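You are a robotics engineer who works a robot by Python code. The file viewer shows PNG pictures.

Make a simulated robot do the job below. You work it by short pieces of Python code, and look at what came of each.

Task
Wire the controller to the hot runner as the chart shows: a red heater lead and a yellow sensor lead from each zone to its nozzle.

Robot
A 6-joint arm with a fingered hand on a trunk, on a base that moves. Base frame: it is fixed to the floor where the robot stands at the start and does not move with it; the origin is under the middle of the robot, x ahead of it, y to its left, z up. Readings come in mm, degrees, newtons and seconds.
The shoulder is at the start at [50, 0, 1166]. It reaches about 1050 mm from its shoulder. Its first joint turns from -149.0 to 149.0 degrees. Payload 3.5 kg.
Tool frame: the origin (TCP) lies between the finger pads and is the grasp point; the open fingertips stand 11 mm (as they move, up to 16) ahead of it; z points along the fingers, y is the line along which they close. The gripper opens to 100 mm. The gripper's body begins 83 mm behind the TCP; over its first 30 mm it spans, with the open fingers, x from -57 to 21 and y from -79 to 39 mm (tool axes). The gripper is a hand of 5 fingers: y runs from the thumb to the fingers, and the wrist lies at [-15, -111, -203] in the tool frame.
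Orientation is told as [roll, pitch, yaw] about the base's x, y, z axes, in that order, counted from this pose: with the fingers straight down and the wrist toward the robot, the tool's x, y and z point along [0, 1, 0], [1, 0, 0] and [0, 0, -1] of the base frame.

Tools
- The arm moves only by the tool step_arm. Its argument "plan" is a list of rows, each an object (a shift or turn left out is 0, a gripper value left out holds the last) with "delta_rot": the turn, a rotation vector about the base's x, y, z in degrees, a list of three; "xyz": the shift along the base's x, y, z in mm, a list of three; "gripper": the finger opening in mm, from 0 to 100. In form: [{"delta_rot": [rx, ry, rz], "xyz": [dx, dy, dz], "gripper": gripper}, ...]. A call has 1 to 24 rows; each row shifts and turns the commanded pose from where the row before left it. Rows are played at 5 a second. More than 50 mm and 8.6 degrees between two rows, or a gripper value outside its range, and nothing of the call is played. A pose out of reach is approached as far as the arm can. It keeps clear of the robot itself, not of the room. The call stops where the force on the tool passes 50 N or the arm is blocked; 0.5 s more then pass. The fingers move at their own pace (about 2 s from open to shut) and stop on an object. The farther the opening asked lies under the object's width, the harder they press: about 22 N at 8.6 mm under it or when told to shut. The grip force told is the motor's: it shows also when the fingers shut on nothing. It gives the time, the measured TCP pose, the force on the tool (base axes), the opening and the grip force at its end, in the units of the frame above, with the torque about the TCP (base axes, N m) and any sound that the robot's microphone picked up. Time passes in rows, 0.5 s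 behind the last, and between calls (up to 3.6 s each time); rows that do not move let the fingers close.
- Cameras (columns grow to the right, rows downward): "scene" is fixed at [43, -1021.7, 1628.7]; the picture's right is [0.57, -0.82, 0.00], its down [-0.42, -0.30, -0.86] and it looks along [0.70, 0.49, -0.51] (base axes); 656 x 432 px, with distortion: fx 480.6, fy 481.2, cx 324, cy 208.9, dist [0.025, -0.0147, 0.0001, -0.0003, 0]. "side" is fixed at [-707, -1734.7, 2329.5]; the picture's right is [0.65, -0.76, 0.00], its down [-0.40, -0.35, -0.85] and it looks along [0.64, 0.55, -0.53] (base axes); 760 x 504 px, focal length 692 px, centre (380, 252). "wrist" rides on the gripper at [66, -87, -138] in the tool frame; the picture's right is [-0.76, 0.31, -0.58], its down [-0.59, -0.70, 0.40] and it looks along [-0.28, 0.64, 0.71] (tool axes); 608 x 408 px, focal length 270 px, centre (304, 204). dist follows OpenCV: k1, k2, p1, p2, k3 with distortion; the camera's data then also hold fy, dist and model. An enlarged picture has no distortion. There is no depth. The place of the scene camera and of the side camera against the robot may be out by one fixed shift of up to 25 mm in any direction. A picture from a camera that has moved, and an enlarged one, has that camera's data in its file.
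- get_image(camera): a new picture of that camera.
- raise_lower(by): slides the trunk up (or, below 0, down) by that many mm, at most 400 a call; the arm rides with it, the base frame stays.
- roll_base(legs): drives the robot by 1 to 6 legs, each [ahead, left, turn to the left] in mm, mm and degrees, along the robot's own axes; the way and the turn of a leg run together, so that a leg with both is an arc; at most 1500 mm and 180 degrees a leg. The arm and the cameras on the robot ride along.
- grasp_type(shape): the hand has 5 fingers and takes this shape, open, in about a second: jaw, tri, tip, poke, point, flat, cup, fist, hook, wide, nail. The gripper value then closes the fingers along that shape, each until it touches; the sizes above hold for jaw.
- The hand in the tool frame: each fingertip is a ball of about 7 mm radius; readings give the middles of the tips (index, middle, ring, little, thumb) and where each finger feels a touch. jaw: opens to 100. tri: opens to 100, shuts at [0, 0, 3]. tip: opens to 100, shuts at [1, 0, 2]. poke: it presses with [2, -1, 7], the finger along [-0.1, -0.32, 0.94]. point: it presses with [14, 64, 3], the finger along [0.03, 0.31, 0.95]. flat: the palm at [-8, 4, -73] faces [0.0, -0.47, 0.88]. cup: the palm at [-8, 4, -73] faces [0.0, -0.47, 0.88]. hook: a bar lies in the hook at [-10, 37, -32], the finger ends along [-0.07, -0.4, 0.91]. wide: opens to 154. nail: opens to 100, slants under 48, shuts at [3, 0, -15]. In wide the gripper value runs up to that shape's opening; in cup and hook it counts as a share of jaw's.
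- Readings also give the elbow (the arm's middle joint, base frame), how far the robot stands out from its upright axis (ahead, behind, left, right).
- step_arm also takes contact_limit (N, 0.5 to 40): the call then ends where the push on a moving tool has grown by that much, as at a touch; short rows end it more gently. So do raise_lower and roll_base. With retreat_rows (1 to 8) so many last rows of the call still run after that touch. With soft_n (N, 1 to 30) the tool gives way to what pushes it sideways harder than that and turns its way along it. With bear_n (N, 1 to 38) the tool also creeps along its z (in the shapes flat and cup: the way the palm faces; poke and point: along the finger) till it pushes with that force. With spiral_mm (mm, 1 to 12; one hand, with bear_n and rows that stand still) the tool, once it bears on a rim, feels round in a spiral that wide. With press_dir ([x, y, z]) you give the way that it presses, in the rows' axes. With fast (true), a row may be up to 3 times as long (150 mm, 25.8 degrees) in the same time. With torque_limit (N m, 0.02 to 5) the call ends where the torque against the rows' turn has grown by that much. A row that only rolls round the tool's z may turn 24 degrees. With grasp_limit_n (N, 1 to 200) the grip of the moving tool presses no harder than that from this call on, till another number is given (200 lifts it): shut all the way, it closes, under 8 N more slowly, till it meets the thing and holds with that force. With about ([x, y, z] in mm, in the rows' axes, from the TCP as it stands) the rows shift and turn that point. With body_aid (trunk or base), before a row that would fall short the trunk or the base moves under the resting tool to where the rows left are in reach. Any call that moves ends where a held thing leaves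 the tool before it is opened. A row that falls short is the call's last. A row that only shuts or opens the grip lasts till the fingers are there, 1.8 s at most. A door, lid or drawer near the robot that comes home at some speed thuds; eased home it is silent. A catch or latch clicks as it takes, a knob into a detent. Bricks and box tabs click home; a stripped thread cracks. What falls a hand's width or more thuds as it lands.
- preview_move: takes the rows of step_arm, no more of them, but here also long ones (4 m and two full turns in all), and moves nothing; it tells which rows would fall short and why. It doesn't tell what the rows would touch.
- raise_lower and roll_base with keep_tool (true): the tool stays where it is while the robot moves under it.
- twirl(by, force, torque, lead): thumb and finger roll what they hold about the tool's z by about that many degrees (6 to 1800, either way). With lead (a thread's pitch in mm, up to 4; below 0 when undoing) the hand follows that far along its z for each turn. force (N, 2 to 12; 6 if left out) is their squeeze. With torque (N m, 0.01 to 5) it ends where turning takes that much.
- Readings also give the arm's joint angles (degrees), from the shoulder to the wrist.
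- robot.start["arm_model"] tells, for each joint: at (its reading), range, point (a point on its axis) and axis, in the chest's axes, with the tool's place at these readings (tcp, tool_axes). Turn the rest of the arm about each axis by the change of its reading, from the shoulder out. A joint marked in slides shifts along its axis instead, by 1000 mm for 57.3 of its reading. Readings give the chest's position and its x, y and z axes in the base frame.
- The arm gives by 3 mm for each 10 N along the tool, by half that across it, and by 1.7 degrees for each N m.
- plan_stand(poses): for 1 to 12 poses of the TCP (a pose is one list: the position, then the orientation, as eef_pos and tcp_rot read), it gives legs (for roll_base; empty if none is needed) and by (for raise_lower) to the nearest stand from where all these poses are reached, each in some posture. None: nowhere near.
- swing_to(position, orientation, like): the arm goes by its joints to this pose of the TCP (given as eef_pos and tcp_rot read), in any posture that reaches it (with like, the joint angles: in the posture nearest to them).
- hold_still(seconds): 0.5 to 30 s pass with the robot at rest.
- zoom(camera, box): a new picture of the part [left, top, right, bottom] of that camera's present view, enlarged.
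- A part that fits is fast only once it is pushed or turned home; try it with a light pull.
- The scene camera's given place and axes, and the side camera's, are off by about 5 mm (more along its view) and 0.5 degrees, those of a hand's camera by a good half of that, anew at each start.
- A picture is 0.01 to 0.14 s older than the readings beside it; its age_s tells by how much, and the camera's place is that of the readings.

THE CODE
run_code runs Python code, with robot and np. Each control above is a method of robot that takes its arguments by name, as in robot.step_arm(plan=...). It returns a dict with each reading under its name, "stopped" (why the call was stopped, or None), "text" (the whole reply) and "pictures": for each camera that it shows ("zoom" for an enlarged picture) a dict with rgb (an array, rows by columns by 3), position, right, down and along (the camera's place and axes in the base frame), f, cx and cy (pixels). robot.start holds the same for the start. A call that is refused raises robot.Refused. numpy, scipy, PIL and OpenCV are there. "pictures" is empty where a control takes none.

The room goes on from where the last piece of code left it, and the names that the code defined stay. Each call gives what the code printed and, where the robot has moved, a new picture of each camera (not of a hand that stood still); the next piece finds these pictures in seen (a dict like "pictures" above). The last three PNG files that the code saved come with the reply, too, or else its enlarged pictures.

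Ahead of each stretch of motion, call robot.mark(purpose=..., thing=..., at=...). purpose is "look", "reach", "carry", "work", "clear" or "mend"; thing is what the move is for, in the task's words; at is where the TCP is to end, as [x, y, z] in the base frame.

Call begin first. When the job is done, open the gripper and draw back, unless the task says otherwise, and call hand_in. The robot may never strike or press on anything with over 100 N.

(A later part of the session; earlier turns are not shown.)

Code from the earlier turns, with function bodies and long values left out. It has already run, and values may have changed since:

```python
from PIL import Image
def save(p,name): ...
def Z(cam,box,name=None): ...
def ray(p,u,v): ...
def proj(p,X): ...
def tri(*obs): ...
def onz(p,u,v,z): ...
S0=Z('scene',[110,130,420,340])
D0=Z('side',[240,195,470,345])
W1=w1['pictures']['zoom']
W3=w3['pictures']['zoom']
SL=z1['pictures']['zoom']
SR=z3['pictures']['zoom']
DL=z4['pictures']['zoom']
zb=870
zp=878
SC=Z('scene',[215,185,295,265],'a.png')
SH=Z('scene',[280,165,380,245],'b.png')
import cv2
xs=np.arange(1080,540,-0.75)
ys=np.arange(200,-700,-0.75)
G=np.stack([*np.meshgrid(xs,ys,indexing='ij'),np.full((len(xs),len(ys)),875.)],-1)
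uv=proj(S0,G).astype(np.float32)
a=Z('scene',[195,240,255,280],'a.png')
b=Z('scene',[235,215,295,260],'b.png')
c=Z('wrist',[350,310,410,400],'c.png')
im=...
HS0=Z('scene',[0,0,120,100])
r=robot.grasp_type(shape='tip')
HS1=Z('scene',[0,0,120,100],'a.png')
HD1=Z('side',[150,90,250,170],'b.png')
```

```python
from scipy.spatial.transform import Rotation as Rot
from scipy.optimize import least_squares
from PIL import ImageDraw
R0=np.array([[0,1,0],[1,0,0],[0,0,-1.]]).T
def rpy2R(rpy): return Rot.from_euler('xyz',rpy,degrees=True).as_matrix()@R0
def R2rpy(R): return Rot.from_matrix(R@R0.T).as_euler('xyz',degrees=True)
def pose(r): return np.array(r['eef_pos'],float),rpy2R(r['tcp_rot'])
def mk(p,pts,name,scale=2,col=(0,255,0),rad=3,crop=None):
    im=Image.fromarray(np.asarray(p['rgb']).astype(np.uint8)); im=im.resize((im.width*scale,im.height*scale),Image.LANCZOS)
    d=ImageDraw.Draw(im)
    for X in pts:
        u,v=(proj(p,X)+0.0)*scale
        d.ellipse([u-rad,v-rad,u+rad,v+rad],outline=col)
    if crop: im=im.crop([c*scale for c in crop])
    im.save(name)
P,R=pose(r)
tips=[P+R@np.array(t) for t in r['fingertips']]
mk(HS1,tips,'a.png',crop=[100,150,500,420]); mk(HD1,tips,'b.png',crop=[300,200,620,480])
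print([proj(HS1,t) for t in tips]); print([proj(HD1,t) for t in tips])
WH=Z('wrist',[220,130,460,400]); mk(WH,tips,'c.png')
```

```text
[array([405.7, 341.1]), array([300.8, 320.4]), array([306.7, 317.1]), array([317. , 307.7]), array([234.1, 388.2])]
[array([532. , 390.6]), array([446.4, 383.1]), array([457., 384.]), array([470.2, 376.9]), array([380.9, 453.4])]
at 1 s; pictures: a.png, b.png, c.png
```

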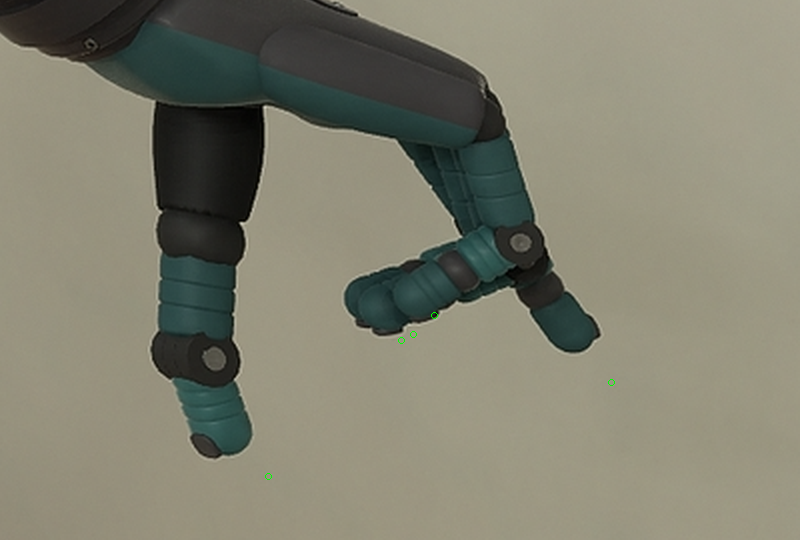

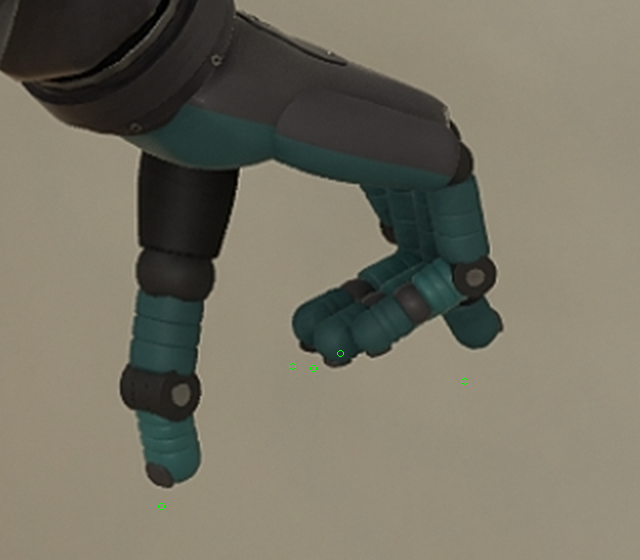

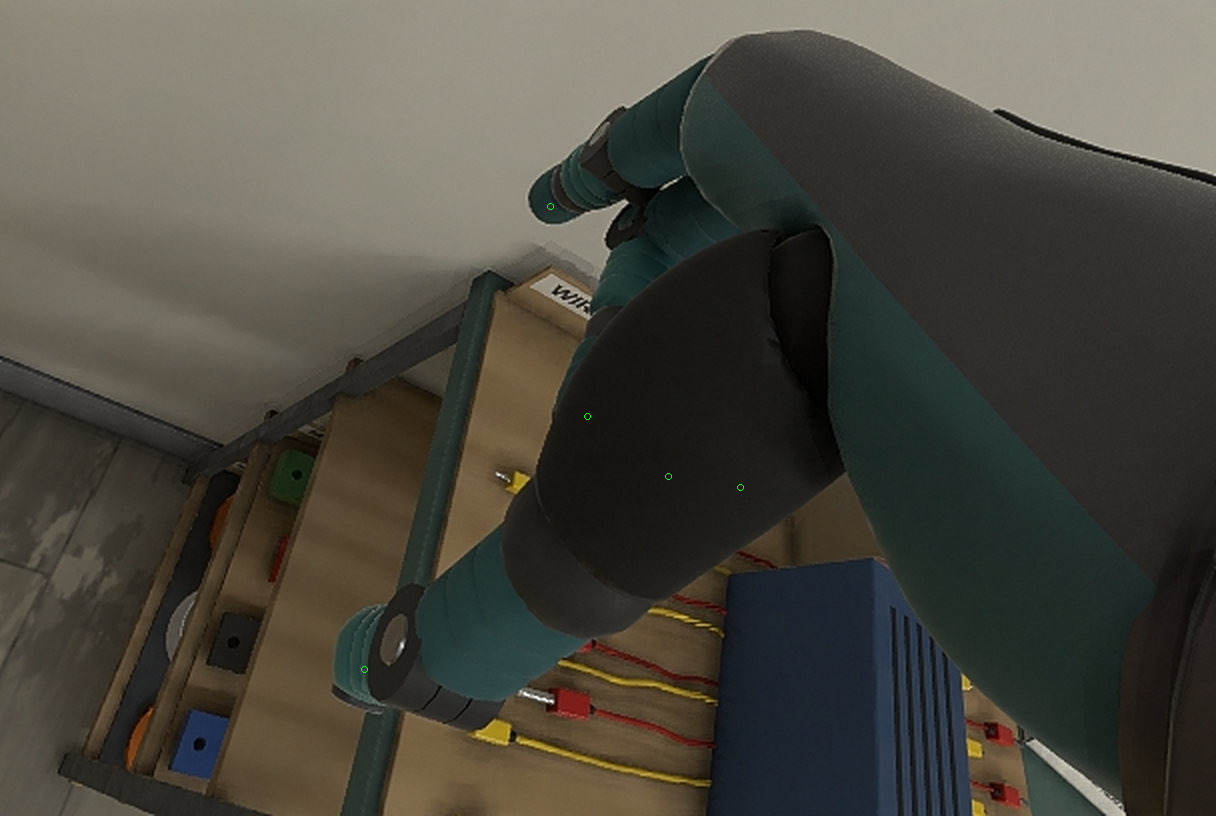

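```python
from scipy import ndimage as ni
def darkblob(p,u,v,rad=14):
    im=np.asarray(p['rgb']).astype(float); g=im.max(2)
    u0,v0=int(round(u)),int(round(v))
    y0,x0=max(v0-rad,0),max(u0-rad,0)
    w=g[y0:v0+rad+1,x0:u0+rad+1]
    lo=np.percentile(w,2); hi=np.median(w)
    m=w<(lo+hi)/2
    lab,n=ni.label(m)
    best=None
    for i in range(1,n+1):
        yy,xx=np.nonzero(lab==i)
        d=np.hypot(xx.mean()+x0-u,yy.mean()+y0-v)
        if len(xx)>4 and (best is None or d<best[0]): best=(d,i)
    mm=ni.binary_dilation(ni.binary_fill_holes(lab==best[1]),iterations=1)
    wt=np.clip((hi-w)/(hi-lo),0,1)*mm
    yy,xx=np.mgrid[:w.shape[0],:w.shape[1]]
    return (xx*wt).sum()/wt.sum()+x0+0.5,(yy*wt).sum()/wt.sum()+y0+0.5,wt.sum()
sc_c={'r':[(194,266),(260,220),(322,176),(382,134),(438,95)],'y':[(206,366),(270,318),(331,272),(389,229),(444,187)]}
sc_h={'r':[(136,153),(213,172),(292,192),(374,213),(457,234)],'y':[(139,244),(214,264),(292,285),(372,306),(453,327)]}
for nm,p,d in(('c',SC,sc_c),('h',SH,sc_h)):
    for k in d:
        d[k]=[darkblob(p,*uv) for uv in d[k]]; print(nm,k,np.array(d[k]).round(2).tolist())
SCb=Z('scene',[183,168,293,278],'a.png'); DC=Z('side',[300,220,380,300],'b.png'); DH=Z('side',[365,210,450,290],'c.png')
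for n in 'abc':
    im=Image.open(n+'.png'); im.resize((im.width*2,im.height*2),Image.LANCZOS).save(n+'.png')
```

```text
c r [[194.12, 267.21, 115.88], [260.13, 220.5, 105.64], [322.69, 176.25, 99.28], [382.13, 134.28, 91.45], [438.5, 94.38, 87.51]]
c y [[206.09, 366.52, 51.36], [270.29, 318.26, 48.27], [331.22, 272.53, 44.97], [389.03, 229.08, 41.22], [443.86, 187.68, 39.49]]
h r [[136.26, 153.3, 112.77], [213.33, 172.69, 117.92], [292.54, 192.51, 122.76], [373.75, 212.89, 123.52], [457.06, 233.86, 129.44]]
h y [[139.35, 244.35, 47.64], [214.85, 264.48, 50.12], [292.41, 285.02, 53.08], [371.89, 306.16, 54.14], [453.37, 327.93, 56.01]]
at 1 s; pictures: a.png, b.png, c.png
```

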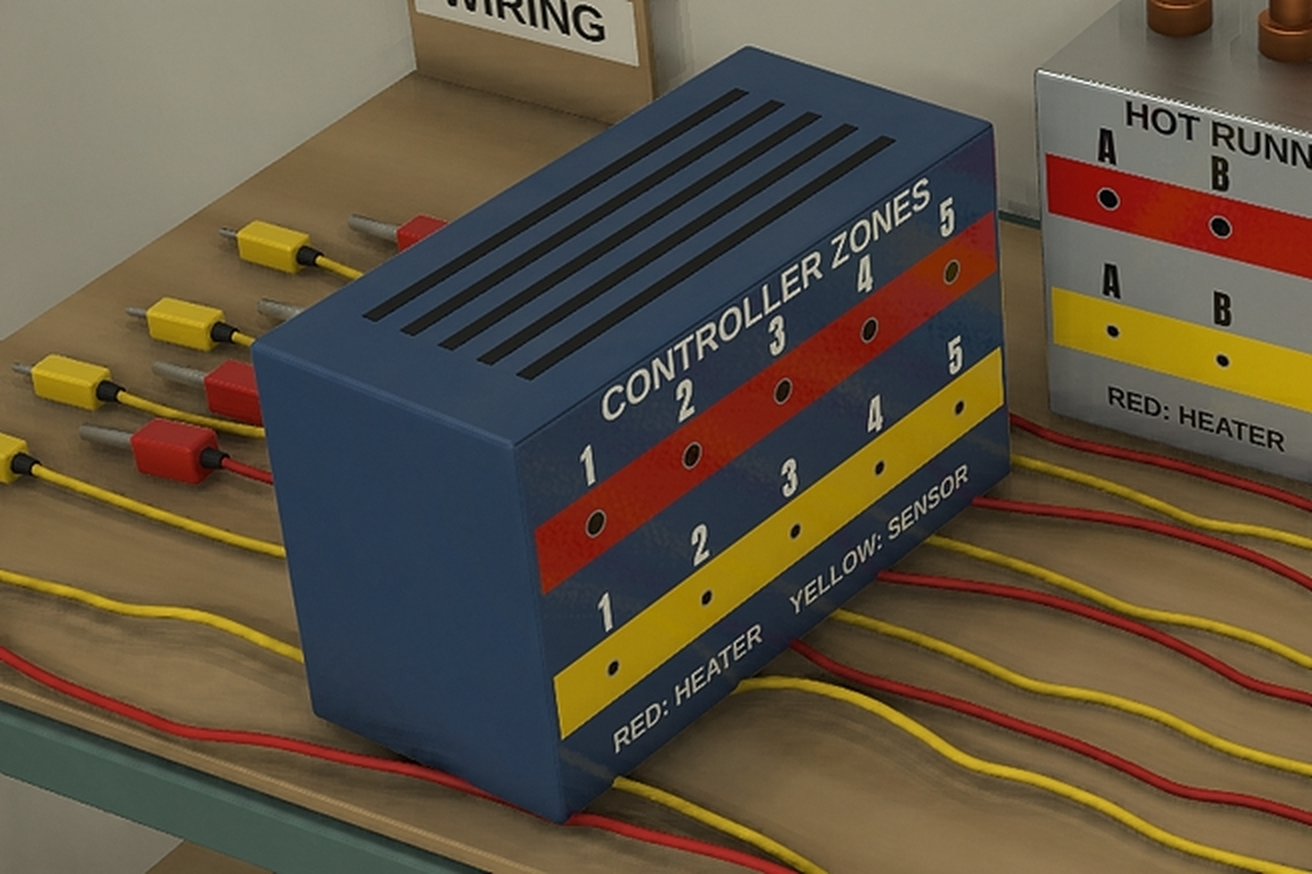

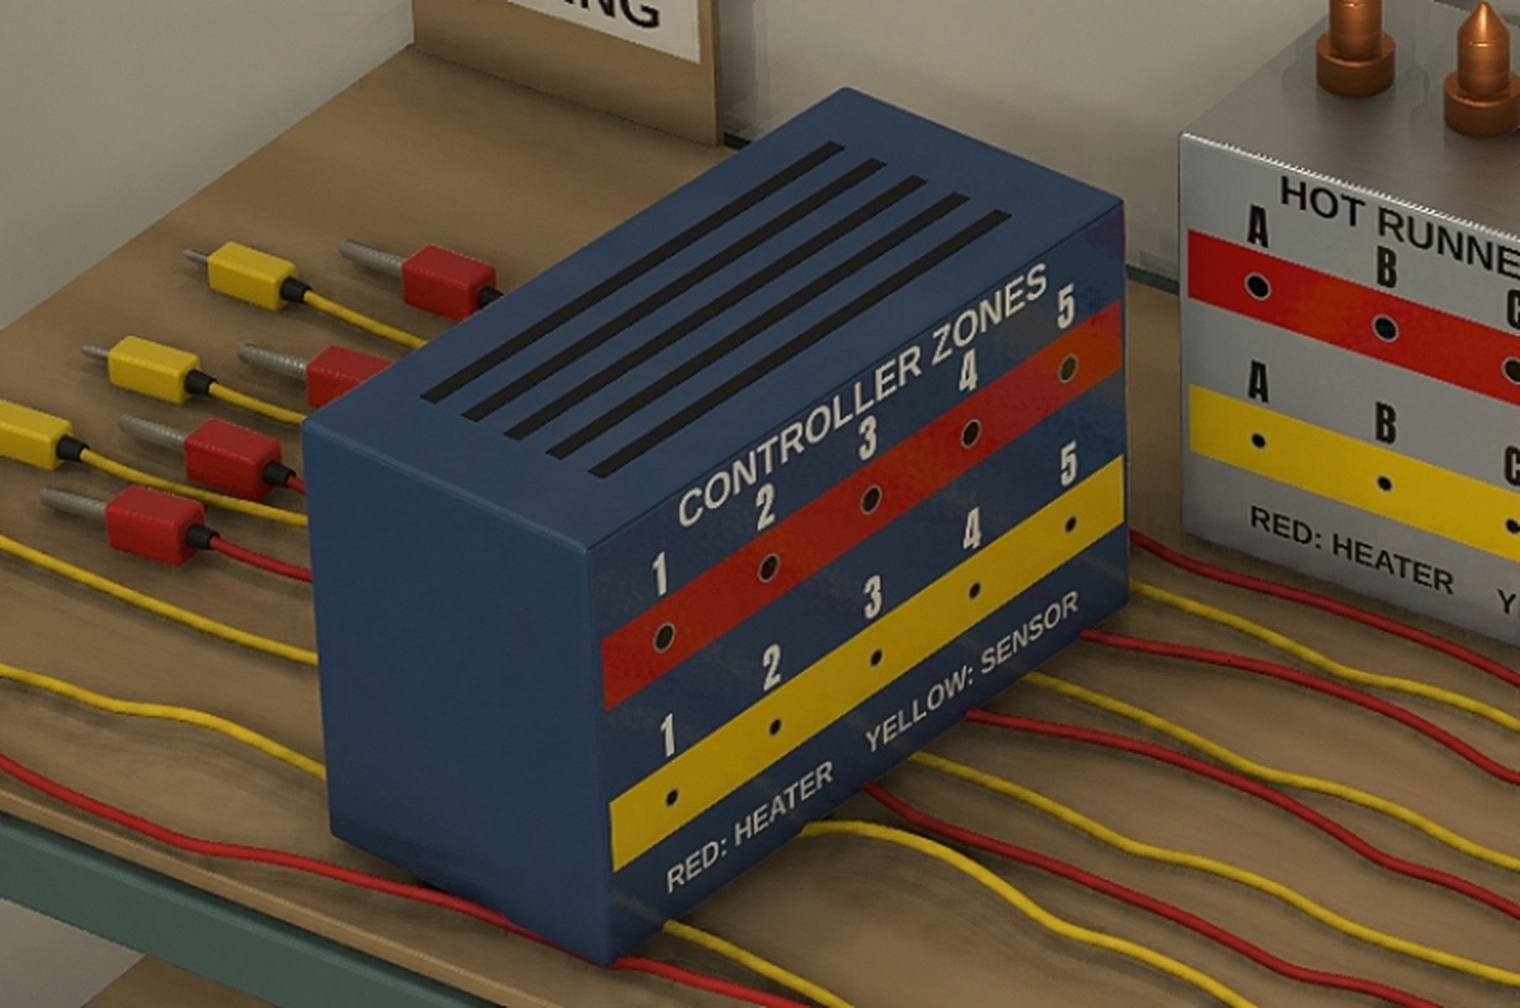

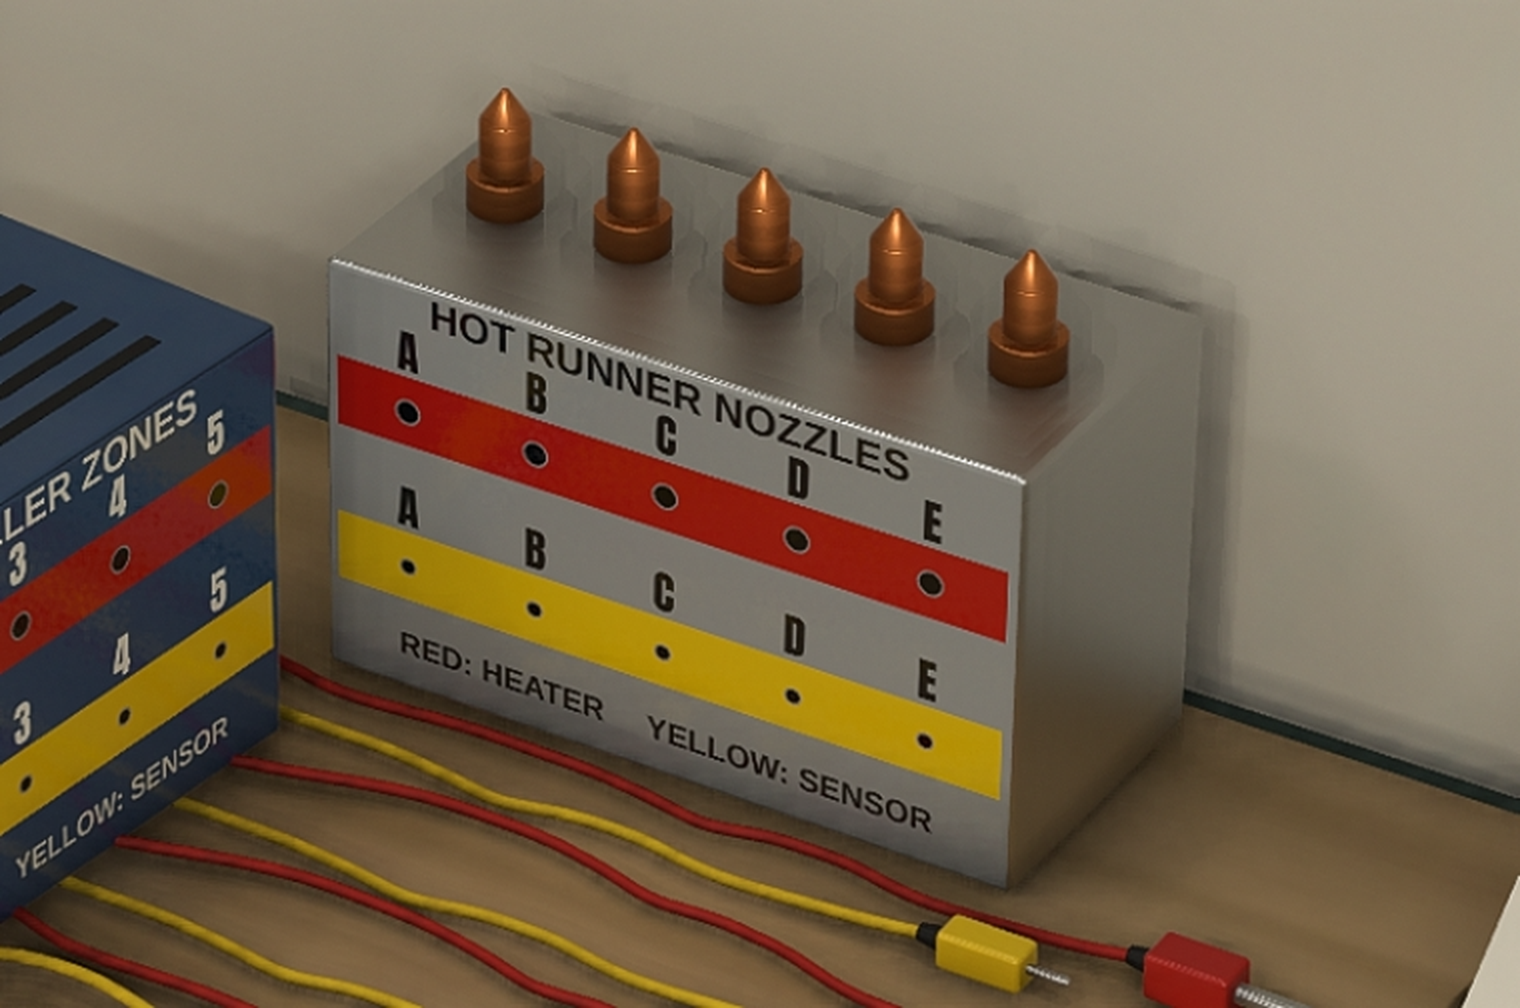

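```python
def camof(p): return {k:(np.array(v,float) if k in('position','right','down','along') else v) for k,v in p.items() if k!='rgb'}
PAR=dict(z0=(875,50),cx=(815,50),cy=(-262,50),ca=(3,10),hx=(985,50),hy=(-362,50),ha=(-79,10),s=(42,5),zr=(95,20),zy=(45,20),W=(230,30),H=(145,30),Dc=(105,30),Dh=(100,30))
for c,ts,rs in(('sh',12,None),('scene',5,0.5),('side',5,0.5),('wrist',2.5,0.3)):
    for i in range(3):
        PAR[f'{c}_t{i}']=(0,ts)
        if rs: PAR[f'{c}_r{i}']=(0,rs)
OBS=[]   # (camname, cam, key, u, v, sigma_px)
def addpt(name,X,sig=50):
    for i in range(3): PAR[f'{name}_{i}']=(X[i],sig)
def boxpt(q,b,u,d,z):
    a=np.radians(q[b+'a']); U=np.array([np.cos(a),np.sin(a),0]); D=np.array([-np.sin(a),np.cos(a),0])
    return np.array([q[b+'x'],q[b+'y'],q['z0']])+U*u+D*d+np.array([0,0,z])
def modelpt(q,key):
    if isinstance(key,np.ndarray): return key
    if key[0]=='s': _,b,col,i=key; return boxpt(q,b,(i-2)*q['s'],0,q['z'+col])
    if key[0]=='k': _,b,su,sd,sz=key; return boxpt(q,b,su*q['W']/2,sd*q['D'+b],sz*q['H'])
    if key[0]=='p': return np.array([q[f'{key[1]}_{i}'] for i in range(3)])
    if key[0]=='b': return np.array([q[f'{key[1]}_0'],q[f'{key[1]}_1'],q['z0']+key[2]])
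    if key[0]=='f': return key[1](q)
def fix(q,cn,p):
    M=np.array([p['right'],p['down'],p['along']]).T
    u_,_,v_=np.linalg.svd(M); M=u_@v_
    t=np.array([q[f'{cn}_t{i}'] for i in range(3)]); rr=np.array([q[f'{cn}_r{i}'] for i in range(3)])
    pos=np.array(p['position'])+M@t
    if cn!='wrist': pos=pos+np.array([q[f'sh_t{i}'] for i in range(3)])
    M=M@Rot.from_rotvec(np.radians(rr)).as_matrix()
    o=dict(p); o.update(position=pos,right=M[:,0],down=M[:,1],along=M[:,2]); return o
def ob(cn,p,key,u,v,sig=1.0): OBS.append((cn,camof(p),key,u,v,sig))
Q={}
def solve(verbose=True):
    global Q,COV,NAMES
    NAMES=list(PAR); x0=np.array([Q.get(n,PAR[n][0]) for n in NAMES],float); mu=np.array([PAR[n][0] for n in NAMES]); sg=np.array([PAR[n][1] for n in NAMES])
    def f(x):
        q=dict(zip(NAMES,x)); res=[]; cache={}
        for cn,p,key,u,v,s in OBS:
            k=(cn,tuple(p['position']),tuple(p['along']),p['f'],p['cx'],p['cy'])
            if k not in cache: cache[k]=fix(q,cn,p)
            res.append((proj(cache[k],modelpt(q,key))-[u,v])/s)
        ex=[g(q) for g in EXTRA]
        return np.concatenate(res+[(x-mu)/sg]+[np.atleast_1d(e) for e in ex])
    s=least_squares(f,x0,loss='soft_l1',f_scale=2.0,x_scale=1.0)
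    Q=dict(zip(NAMES,s.x)); COV=np.linalg.inv(s.jac.T@s.jac); sd=np.sqrt(np.diag(COV))
    if verbose:
        print(' '.join(f'{n}={Q[n]:.2f}±{e:.2f}' for n,e in zip(NAMES,sd) if verbose==2 or n in list(PAR)[:35]))
        rr=f(s.x)[:2*len(OBS)].reshape(-1,2)
        print('rms',np.sqrt((rr**2).mean()).round(2),[(o[0],str(o[2])[:25],r_.round(1).tolist()) for o,r_ in zip(OBS,rr) if np.abs(r_).max()>2.5])
EXTRA=[]
for b,p,d in(('c',SC,sc_c),('h',SH,sc_h)):
    for col in 'ry':
        for i in range(5): ob('scene',p,('s',b,col,i),*d[col][i][:2],0.3)
for b,p,d in(('c',DC,{'r':[(663,636),(769,566),(871,498),(970,433),(1067,368)],'y':[(671,797),(775,726),(876,657),(974,590),(1070,524)]}),('h',DH,{'r':[(408,412),(535,453),(665,496),(797,539),(930,583)],'y':[(408,566),(534,609),(663,652),(793,696),(925,741)]})):
    for col in 'ry':
        for i in range(5):
            u,v,_=darkblob(p,d[col][i][0]/2,d[col][i][1]/2); ob('side',p,('s',b,col,i),u,v,0.3)
for k,(u,v) in {(-1,0,1):(513,445),(1,0,1):(994,122),(1,1,1):(748,43),(-1,1,1):(250,345),(-1,1,0):(313,714),(-1,0,0):(563,826),(1,0,0):(1012,474)}.items(): ob('scene',SCb,('k','c',*k),u/2,v/2,1.5)
for k,(u,v) in {(-1,0,1):(586,548),(1,0,1):(1126,200),(1,1,1):(846,85),(-1,1,1):(301,421),(-1,1,0):(331,834),(-1,0,0):(609,969),(1,0,0):(1130,604)}.items(): ob('side',DC,('k','c',*k),u/2,v/2,1.5)
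for k,(u,v) in {(-1,0,1):(329,260),(1,0,1):(1025,481),(1,0,0):(1007,890),(-1,0,0):(331,660),(1,1,1):(1203,315),(1,1,0):(1183,730)}.items(): ob('side',DH,('k','h',*k),u/2,v/2,2)
WC=c
```

```text
at 1 s; pictures: none, as the robot has not moved
```

```python
WC=Z('wrist',[350,310,410,400])
ob('wrist',WC,('k','c',1,1,1),1046/2,40/2,1.5); ob('wrist',WC,('k','c',1,1,0),608/2,91/2,1.5)
addpt('sign',[1018,147,940]); ob('wrist',W3,('p','sign'),308,130,1.5); ob('scene',S0,('p','sign'),205,62,1); ob('side',D0,('p','sign'),238,55,1)
addpt('yt5',[870,102,881]); ob('wrist',W1,('b','yt5',7),212,58,1.5); ob('scene',SL,('b','yt5',7),366,83,1.5); ob('side',DL,('b','yt5',7),376,136,1.5)
addpt('yt1',[660,63,881]); ob('wrist',W1,('b','yt1',7),156,392,1.5); ob('scene',SL,('b','yt1',7),123,256,1.5); ob('side',DL,('b','yt1',7),149,310,1.5)
addpt('rb2',[758,-29,881]); ob('wrist',W1,('b','rb2',8),306,284,1.5); ob('scene',SL,('b','rb2',8),367,224,1.5); ob('side',DL,('b','rb2',8),387,288,1.5)
for nm,s_,d_ in(('FL',(7,229),(20,255)),('FR',(541,416),(593,473))):
    pass
ob('scene',HS1,tips[4],212,364,2); ob('scene',HS1,tips[0],386,313.5,2); ob('side',HD1,tips[4],386.5,429,2); ob('side',HD1,tips[0],538,361.5,2)
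ob('wrist',WH,tips[0],553/2,197/2,2)
solve()
def S(b,col,i): return modelpt(Q,('s',b,col,i))
for b in 'ch':
    for col in 'ry': print(b,col,[S(b,col,i).round(1).tolist() for i in range(5)])
    print([modelpt(Q,('k',b,su,sd,0)).round(0).tolist() for su in(-1,1) for sd in (0,1)])
a=Z('scene',[315,285,375,328],'a.png'); b=Z('scene',[125,222,170,258],'b.png');PA,PB=a,b
for n in 'ab':
    im=Image.open(n+'.png'); im.resize((im.width*2,im.height*2),Image.LANCZOS).save(n+'.png')
```

```text
z0=859.76±1.98 cx=804.59±2.19 cy=-268.81±2.91 ca=2.49±0.21 hx=977.69±2.75 hy=-365.63±3.21 ha=-81.62±0.22 s=44.66±0.19 zr=98.79±0.60 zy=44.13±0.47 W=236.23±1.12 H=143.28±0.76 Dc=108.48±0.68 Dh=107.54±1.57 sh_t0=3.45±7.04 sh_t1=7.94±8.31 sh_t2=-7.80±5.56 scene_t0=2.15±3.87 scene_r0=-0.49±0.11 scene_t1=-1.76±3.75 scene_r1=0.19±0.17 scene_t2=3.71±4.15 scene_r2=0.13±0.10 side_t0=-3.23±4.37 side_r0=-0.29±0.11 side_t1=2.13±3.94 side_r1=-0.03±0.16 side_t2=-1.48±4.62 side_r2=0.30±0.11 wrist_t0=1.72±1.29 wrist_r0=-0.02±0.21 wrist_t1=2.36±1.24 wrist_r1=-0.78±0.20 wrist_t2=-0.85±1.90 wrist_r2=-0.02±0.20
rms 0.64 [('wrist', "('b', 'rb2', 8)", [-2.5, 0.2])]
c r [[715.4, -272.7, 958.5], [760.0, -270.7, 958.5], [804.6, -268.8, 958.5], [849.2, -266.9, 958.5], [893.8, -264.9, 958.5]]
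c y [[715.4, -272.7, 903.9], [760.0, -270.7, 903.9], [804.6, -268.8, 903.9], [849.2, -266.9, 903.9], [893.8, -264.9, 903.9]]
[[687.0, -274.0, 860.0], [682.0, -166.0, 860.0], [923.0, -264.0, 860.0], [918.0, -155.0, 860.0]]
h r [[964.7, -277.3, 958.5], [971.2, -321.5, 958.5], [977.7, -365.6, 958.5], [984.2, -409.8, 958.5], [990.7, -454.0, 958.5]]
h y [[964.7, -277.3, 903.9], [971.2, -321.5, 903.9], [977.7, -365.6, 903.9], [984.2, -409.8, 903.9], [990.7, -454.0, 903.9]]
[[960.0, -249.0, 860.0], [1067.0, -233.0, 860.0], [995.0, -482.0, 860.0], [1101.0, -467.0, 860.0]]
at 1 s; pictures: a.png, b.png
```

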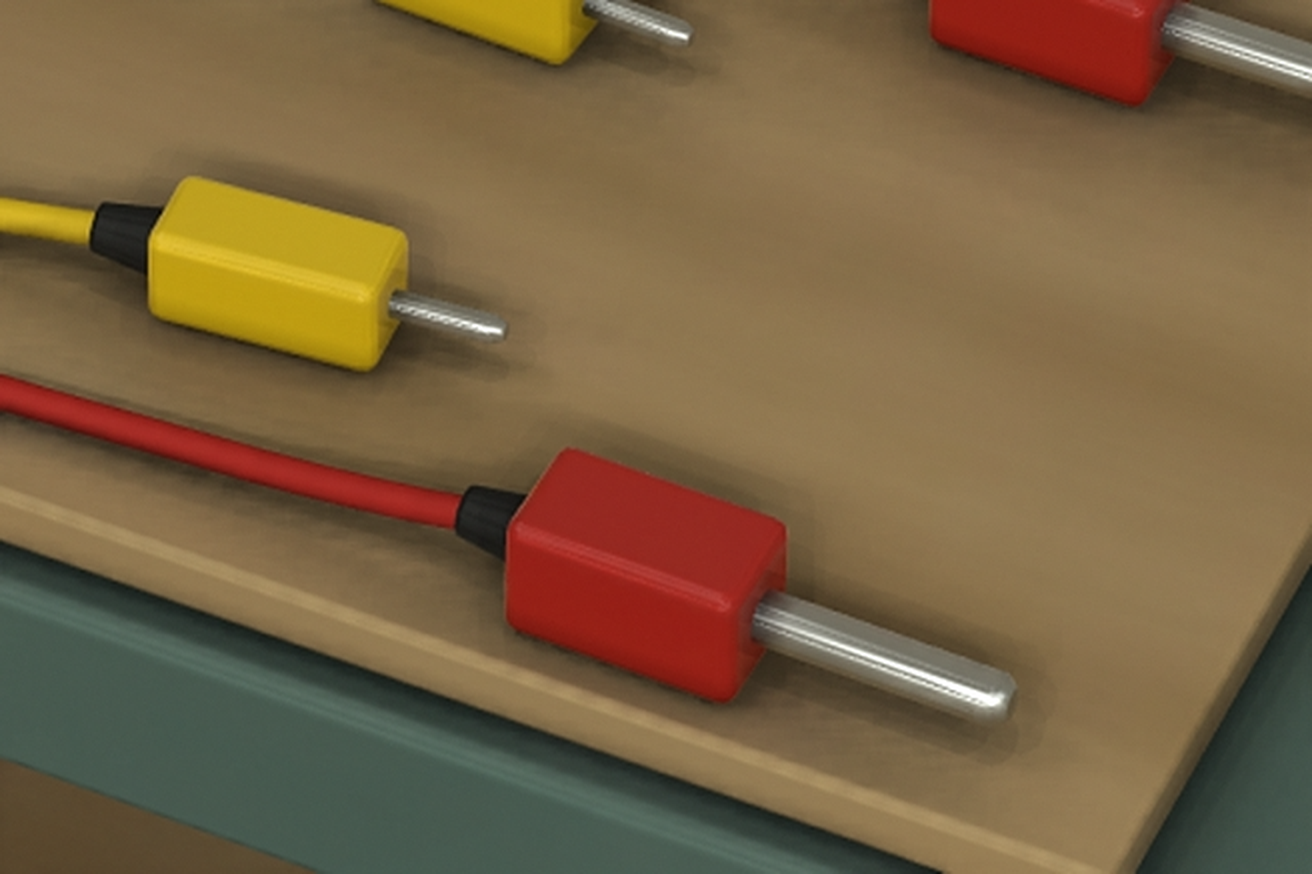

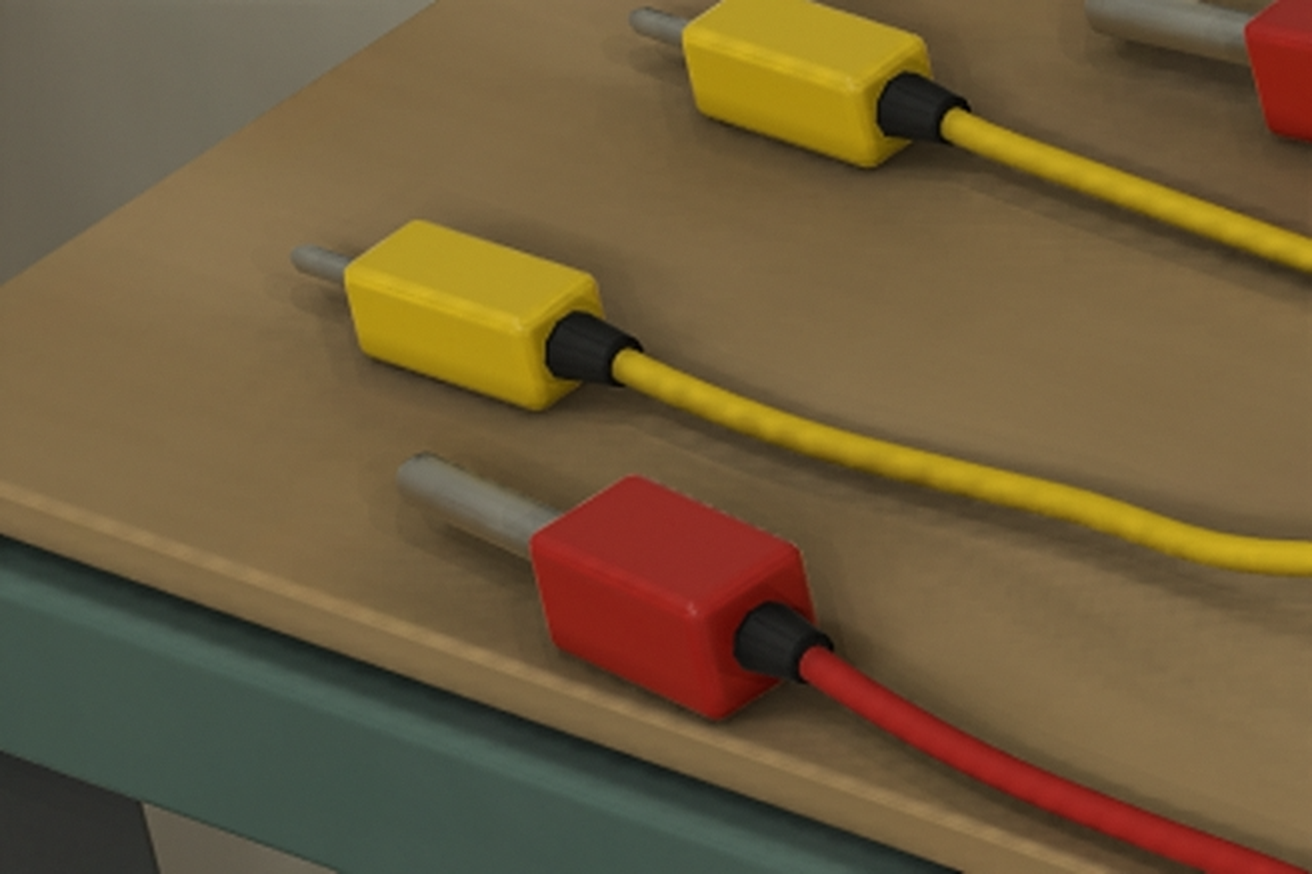

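```python
def fitdims(p,cn,pts,x0):
    c=fix(Q,cn,p)
    def f(x):
        cx,cy,a,L,W,H,Lp,Lb=x; A=np.array([np.cos(a),np.sin(a),0]);B=np.array([-np.sin(a),np.cos(a),0]);Zv=np.array([0,0,1.])
        C=np.array([cx,cy,Q['z0']+H/2]); res=[]
        for k,uv in pts.items():
            if k=='tip': X=C+A*(L/2+Lp)
            elif k=='boot': X=C-A*(L/2+Lb)
            else: X=C+A*k[0]*L/2+B*k[1]*W/2+Zv*k[2]*H/2
            res.append(proj(c,X)-np.array(uv)/2)
        return np.concatenate(res)
    s=least_squares(f,x0); x=s.x.copy(); x[2]=np.degrees(x[2]); print(x,np.abs(s.fun).max())
fitdims(PA,'scene',{(-1,-1,1):(505,528),(-1,1,1):(567,445),(1,1,1):(788,522),(1,-1,1):(727,607),(-1,-1,-1):(505,628),(1,-1,-1):(728,708),'tip':(1005,698),'boot':(462,510)},[720,-600,-1.4,25,18,18,30,8])
fitdims(PA,'scene',{(-1,-1,1):(147,240),(-1,1,1):(187,174),(1,1,1):(410,232),(1,-1,1):(370,298),(-1,-1,-1):(149,316),(1,-1,-1):(370,376),'tip':(505,330),'boot':(97,224)},[740,-540,-1.4,25,18,18,30,8])
fitdims(PB,'scene',{(1,1,1):(528,540),(1,-1,1):(632,471),(-1,-1,1):(800,542),(-1,1,1):(692,614),(1,1,-1):(550,643),(-1,1,-1):(715,724),'tip':(410,472),'boot':(815,660)},[640,-20,1.6,25,18,18,30,8])
fitdims(PB,'scene',{(1,1,1):(342,268),(1,-1,1):(414,216),(-1,-1,1):(596,274),(-1,1,1):(520,329),(1,1,-1):(358,350),(-1,1,-1):(538,414),'tip':(296,257),'boot':(625,365)},[660,40,1.6,25,18,18,30,8])
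```

```text
[ 725.9 -598.1  -82.    26.5   15.    14.5   29.     8.9] 1.5536140688861337
[ 744.3 -537.   -76.3   26.9   12.1   11.3   13.7    8.7] 1.233090498702154
[639.7 -33.   92.7  26.5  14.9  14.4  30.    9.1] 1.6943509843212041
[662.9  32.3  98.7  27.1  11.7  11.5  13.8   8.7] 1.6878455097203187
at 1 s; pictures: none, as the robot has not moved
```

```python
AM=robot.start['arm_model']; AT=np.array(AM['at']); PT=np.array(AM['point']); AX=np.array(AM['axis']); TC=np.array(AM['tcp']); TA=np.array(AM['tool_axes']).T
RNG=np.array(AM['range'])
def fk(qj):
    Rm=np.eye(3); t=np.zeros(3)
    for i in range(7):
        if i==2: continue
        a=AX[i]/np.linalg.norm(AX[i]); d=qj[i]-AT[i]
        if i==3: Ri=np.eye(3); ti=a*d*1000/57.3
        else: Ri=Rot.from_rotvec(a*np.radians(d)).as_matrix(); ti=PT[i]-Ri@PT[i]
        t=t+Rm@ti; Rm=Rm@Ri
    return Rm@TC+t,Rm@TA
WT=TA.T@(PT[5]-TC); HAX=TA.T@AX[6]; print(WT,HAX)
def ik(P,R,chest,head=0,q0=None):
    Rz=Rot.from_euler('z',head,degrees=True).as_matrix()
    Pc=Rz.T@(np.array(P)-chest); Rc=Rz.T@R
    w=Pc+Rc@WT-PT[1]; L=np.linalg.norm(w)
    qj=AT.copy() if q0 is None else np.array(q0,float)
    qj[0]=-np.degrees(np.arctan2(w[1],w[0])); qj[1]=90+np.degrees(np.arcsin(w[2]/L)); qj[3]=AT[3]+(L-679.2)*57.3/1000
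    # wrist
    q_=qj.copy(); q_[4:]=0; R00=fk(q_)[1]
    b=w/L
    R1=Rot.from_rotvec(AX[0]*np.radians(qj[0]-AT[0]))*Rot.from_rotvec(AX[1]*np.radians(qj[1]-AT[1]))*Rot.from_rotvec(AX[4]*np.radians(-AT[4]))
    a6=R1.apply(AX[5]); a6-=b*(a6@b); a6/=np.linalg.norm(a6)
    F=np.array([b,a6,np.cross(b,a6)]).T
    e=Rot.from_matrix(F.T@Rc@R00.T@F).as_euler('XYX',degrees=True)
    e=np.array([e[0]+180,-e[1],e[2]+180]); e[[0,2]]=(e[[0,2]]+180)%360-180
    qj[4:]=e
    return qj
def graspR(yaw,t=20,rho=0):
    p=np.array([np.cos(np.radians(yaw)),np.sin(np.radians(yaw)),0]); z0=np.array([0,0,-1.]); y0=np.cross(z0,p)
    t=np.radians(t); R=np.array([np.cos(t)*p-np.sin(t)*z0,y0,np.cos(t)*z0+np.sin(t)*p]).T
    return Rot.from_rotvec(p*np.radians(rho)).as_matrix()@R
print(ik(P,R,np.array(r['chest position'])))
print(graspR(90,0,30)[:,2])
def report(ch,head=0):
    for nm,Pp,Rr in [('L y1',[663,32,868],graspR(98)),('L r1',[640,-33,868],graspR(93)),('L y5',[880,75,868],graspR(98)),('L r5',[920,20,868],graspR(98)),
      ('over',[760,-200,1030],graspR(95)),('c1y',[715,-290,905],graspR(92.5)),('c5r',[895,-320,960],graspR(92.5)),
      ('R r1',[726,-598,868],graspR(-82)),('R y1',[744,-537,868],graspR(-76)),('R y5',[965,-500,868],graspR(-82,20,20)),('R y4',[905,-512,868],graspR(-82)),('R r5',[995,-555,868],graspR(-82)),
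      ('hA',[925,-283,905],graspR(8.4,20,35)),('hEy',[975,-456,905],graspR(8.4,20,0)),('hEr',[945,-460,960],graspR(8.4,20,20))]:
        q_=ik(Pp,Rr,np.array(ch,float),head); ok=all(RNG[i][0]<=q_[i]<=RNG[i][1] for i in range(7))
        print(nm,q_[[0,1,3,4,5,6]].round(0),'' if ok else 'XX')
for ch in ([0,0,1165],[250,-100,1214],[290,-330,1214]):
    print(ch); report(ch)
```

```text
[ -14.9 -111.2 -203. ] [-0.   0.6  0.8]
[-29.2 114.8   0.   11.4 -17.5 -81.7  26.6]
[-0.5  0.  -0.9]
[0, 0, 1165]
L y1 [  7.  78.   3.  34. -49. -24.] 
L r1 [ 14.  77.   2.  35. -50. -27.] 
L y5 [  2.  81.  15.  29. -49. -16.] 
L r5 [  6.  82.  17.  31. -51. -20.] 
over [ 26.  94.  11.  35. -71. -29.] 
c1y [ 34.  84.  11.  39. -66. -40.] 
c5r [ 29.  89.  21.  36. -67. -33.] XX
R r1 [  33.   83.   26.  -38. -101.  145.] XX
R y1 [ 29.  83.  24. -38. -99. 143.] XX
R y5 [ 23.  85.  32. -23. -93. 159.] XX
R y4 [  23.   84.   32.  -35. -107.  152.] XX
R r5 [  24.   84.   38.  -35. -107.  151.] XX
hA [ 21.  87.  21.   5. -71.  71.] XX
hEy [ 23.  85.  24. -28. -52.  76.] XX
hEr [ 28.  90.  25.  -5. -67.  64.] XX
[250, -100, 1214]
L y1 [ -8.  59. -10.  40. -26. -25.] XX
L r1 [  5.  55. -11.  50. -28. -40.] XX
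L y5 [ -9.  72.   2.  26. -36.  -9.] 
L r5 [ -3.  73.   4.  31. -40. -17.] 
over [ 28.  90.  -4.  37. -69. -33.] XX
c1y [ 42.  73.  -3.  43. -64. -54.] XX
c5r [ 32.  83.   6.  39. -65. -39.] 
R r1 [ 37.  76.  11. -38. -93. 145.] 
R y1 [ 32.  76.   9. -39. -92. 146.] 
R y5 [ 24.  80.  17. -23. -88. 160.] 
R y4 [  24.   78.   18.  -34. -102.  155.] 
R r5 [  24.   80.   23.  -35. -103.  154.] XX
hA [ 21.  81.   6.   5. -65.  71.] 
hEy [ 24.  79.   9. -30. -47.  79.] 
hEr [ 31.  86.  10.  -4. -62.  62.] 
[290, -330, 1214]
L y1 [-50.  65.  -6. -26. -27.  67.] XX
L r1 [-47.  61.  -9. -33. -25.  77.] XX
L y5 [-35.  73.   5.  -3. -32.  36.] 
L r5 [-28.  74.   5.   6. -32.  23.] 
over [ -7.  90.  -9.  18. -53.   2.] XX
c1y [ 10.  65. -10.  41. -37. -32.] XX
c5r [ 10.  81.  -1.  31. -50. -19.] XX
R r1 [  19.   73.    3.  -32. -100.  162.] 
R y1 [  11.   72.    3.  -31. -100.  164.] 
R y5 [  7.  79.  11. -20. -92. 176.] XX
R y4 [   7.   76.   12.  -26. -109.  170.] 
R r5 [   9.   78.   17.  -28. -109.  167.] 
hA [ -2.  80.   2.  -2. -63.  97.] 
hEy [  3.  77.   4. -40. -57. 102.] 
hEr [ 11.  85.   3. -13. -64.  84.]
at 1 s; pictures: none, as the robot has not moved
```

```python
from scipy.spatial.transform import Slerp
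LAST=r
def upd(r_):
    global LAST; LAST=r_; return r_
def brief(r_):
    keys=[k for k in r_ if k not in('text','pictures','elbow','trunk travel left (down, up)','robot x, y, heading','stands out','chest axes','chest position','shape')]
    print(' | '.join(f'{k}: {r_[k]}' for k in keys))
def path(wps,start=None,vmax=40,wmax=7.5,blend=30,acc=0.4,end_slow=None):
    """wps: list of (P,R); returns list of (P,R) samples, one per row"""
    P0,Rs=start if start is not None else pose(LAST)
    Ps=[np.array(P0,float)]+[np.array(w[0],float) for w in wps]; Rr=[Rs]+[w[1] for w in wps]
    rots=Rot.from_matrix(np.array(Rr))
    seg=[max(np.linalg.norm(Ps[i+1]-Ps[i]),np.degrees((rots[i+1]*rots[i].inv()).magnitude())*vmax/wmax,1e-3) for i in range(len(wps))]
    s=np.r_[0,np.cumsum(seg)]; L=s[-1]
    ss=np.linspace(0,L,max(int(L),20)+1); ds=ss[1]
    Pd=np.stack([np.interp(ss,s,[p[i] for p in Ps]) for i in range(3)],1)
    if len(wps)>1 and blend>0:
        k=max(int(blend/ds),1); k=min(k,len(ss)-1)
        ext=np.vstack([2*Pd[0]-Pd[k:0:-1],Pd,2*Pd[-1]-Pd[-2:-k-2:-1]])
        ker=np.ones(2*k+1)/(2*k+1); Pd=np.stack([np.convolve(ext[:,i],ker,'valid') for i in range(3)],1)
    sl=Slerp(s,rots)
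    for n in range(1,80):
        i=np.arange(n); v=np.minimum(1,np.minimum((i+1)*acc,(n-i)*(end_slow or acc)))
        if v.sum()*vmax>=L: break
    u=np.cumsum(v)/v.sum()*L; u[-1]=L
    return [(np.array([np.interp(x,ss,Pd[:,i]) for i in range(3)]),sl(min(x,L)).as_matrix()) for x in u]
def torows(samples,start=None,grip=None):
    Pp,Rp=start if start is not None else pose(LAST); rows=[]
    for i,(Pn,Rn) in enumerate(samples):
        row={'xyz':[float(x) for x in Pn-Pp],'delta_rot':[float(x) for x in np.degrees(Rot.from_matrix(Rn@Rp.T).as_rotvec())]}
        if grip is not None: row['gripper']=float(grip)
        rows.append(row); Pp,Rp=Pn,Rn
    return rows
def chk(samples):
    ch=np.array(LAST['chest position']); ax=np.array(LAST['chest axes']); hd=np.degrees(np.arctan2(ax[0][1],ax[0][0]))
    qs=np.array([ik(p,R_,ch,hd) for p,R_ in samples]); bad=[(i,j,qs[i,j].round(1)) for i in range(len(qs)) for j in range(7) if not RNG[j][0]-0.01<=qs[i,j]<=RNG[j][1]+0.01]
    return bad
def go(wps,grip=None,show=True,pk={},**kw):
    sm=path(wps,**pk); bad=chk(sm)
    if bad: raise RuntimeError(f'joint limits {bad}')
    rows=torows(sm,grip=grip)
    for i in range(0,len(rows),24):
        r_=upd(robot.step_arm(plan=rows[i:i+24],**kw))
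        if r_['stopped']: break
    if show: brief(r_)
    return r_
robot.mark(purpose='reach',thing='yellow sensor lead 1, controller end',at=[663,32,868])
r=upd(robot.roll_base(legs=[[0,-140,0]])); print(r['text'])
WV1=robot.get_image(camera='wrist')['pictures']['wrist']; WV1z=Z('wrist',[220,170,460,330],'a.png')
Rg=graspR(98.7)
r=go([([663,32,950],Rg)],grip=23)
WV2=r['pictures']['wrist']; WV2z=Z('wrist',[170,170,410,330],'b.png'); HS2=Z('scene',[70,100,230,260],'c.png')
```

```text
t: 2.3
eef_pos: [700.3, 177.8, 1248.4]
tcp_rot: [-0.2, -0.2, -0.1]
force: [0.3, -0.2, 0.1]
moment: [-0.01, 0.02, -0.02]
grip_width: 99.8
grasp_force: 0.0
shape: tip
fingertips: [[-0.1, 54.5, 0.6], [-8.9, -11.1, -31.7], [-23.7, -17.1, -40.2], [-32.7, -16.1, -48.4], [0.0, -57.7, 2.8]]
joint angles: [-29.0, 114.8, 0.0, 11.4, -17.2, -81.8, 26.4]
elbow: [509.1, 117.4, 1407.5]
trunk travel left (down, up): [-661.0, 49.0]
robot x, y, heading: [-1.7, -133.0, 0.2]
stands out: [764.0, 310.0, 402.0, 310.0]
chest position: [-0.1, -135.7, 1165.3]
chest axes: [[1.0, -0.0015, 0.0006], [0.0015, 1.0, -0.0022], [-0.0006, 0.0022, 1.0]]
stopped: None | t: 5.4 | eef_pos: [663.7, 32.1, 950.6] | tcp_rot: [19.9, 0.3, 8.8] | force: [-0.7, -0.4, 0.0] | moment: [0.0, 0.01, -0.02] | grip_width: 24.2 | grasp_force: 0.0 | fingertips: [[0.3, 18.5, 4.2], [-8.7, -11.8, -32.0], [-24.3, -16.2, -41.1], [-33.7, -16.1, -48.9], [-1.3, -19.5, 3.1]] | joint angles: [-7.8, 86.8, 0.0, 2.5, 21.5, -50.7, -2.6] | joints allow a turn about the tool's z of: [130.0, -130.0]
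Traceback (most recent call last):
  File "code15", line 53, in <module>
    WV2=r['pictures']['wrist']; WV2z=Z('wrist',[170,170,410,330],'b.png'); HS2=Z('scene',[70,100,230,260],'c.png')
        ~~~~~~~~~~~~~^^^^^^^^^
KeyError: 'wrist'
at 5 s; pictures: scene, wrist, side, a.png
```

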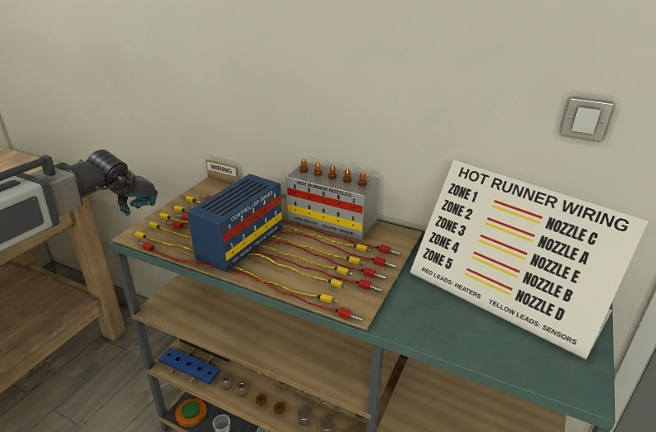

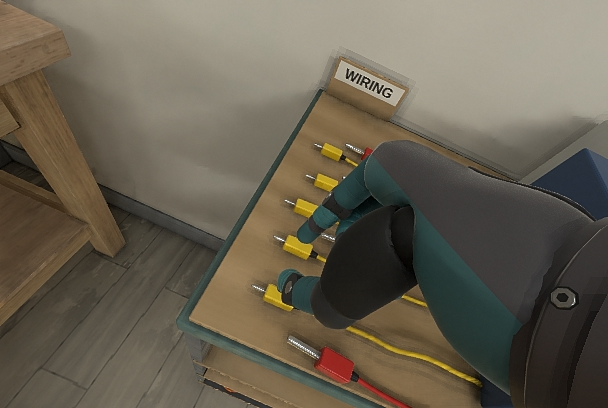

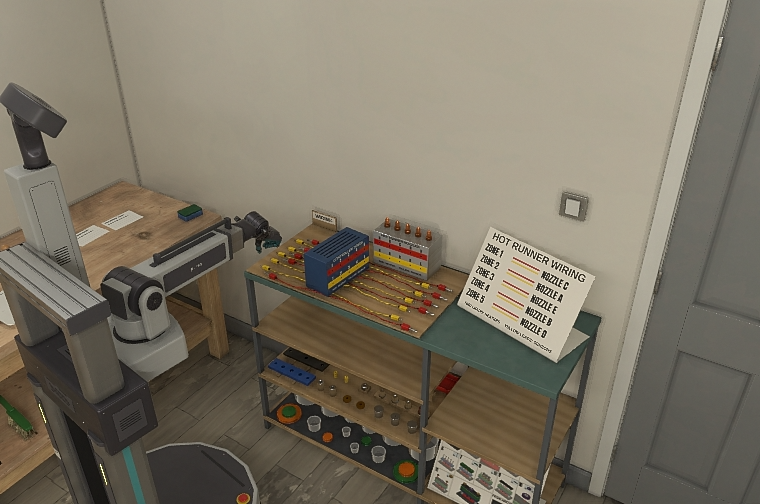

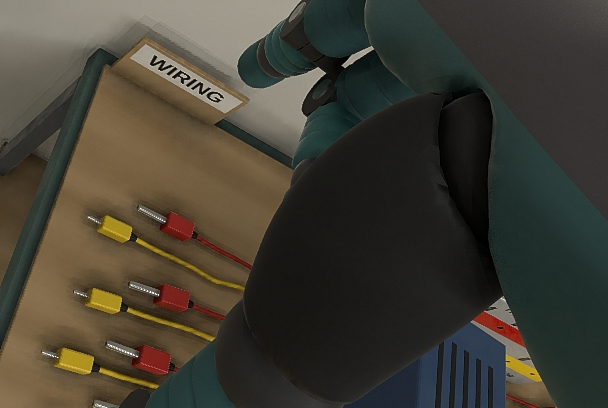

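```python
def big(n,k=2):
    im=Image.open(n); im.resize((int(im.width*k),int(im.height*k)),Image.LANCZOS).save(n)
WV2z=Z('wrist',[220,230,400,400],'a.png'); WV2y=Z('wrist',[270,40,450,230],'b.png'); HS2=Z('scene',[100,170,200,260],'c.png')
for n in 'abc': big(n+'.png')
P2,R2=pose(LAST); tips2=[P2+R2@np.array(t) for t in LAST['fingertips']]
c_=fix(Q,'scene',HS2); print([2*proj(c_,t) for t in tips2])
c_=fix(Q,'wrist',WV2z); print([2*proj(c_,t) for t in tips2], 2*proj(c_,modelpt(Q,('b','yt1',5.75))))
```

```text
[array([547.9, 353.7]), array([500.8, 324. ]), array([536.2, 336. ]), array([566.1, 332.2]), array([450.2, 417.9])]
[array([580.1,   3. ]), array([740.4, 150. ]), array([891.3, 240.4]), array([1008.1,  270.7]), array([499.8, 238.5])] [304.4 250.1]
at 5 s; pictures: a.png, b.png, c.png
```

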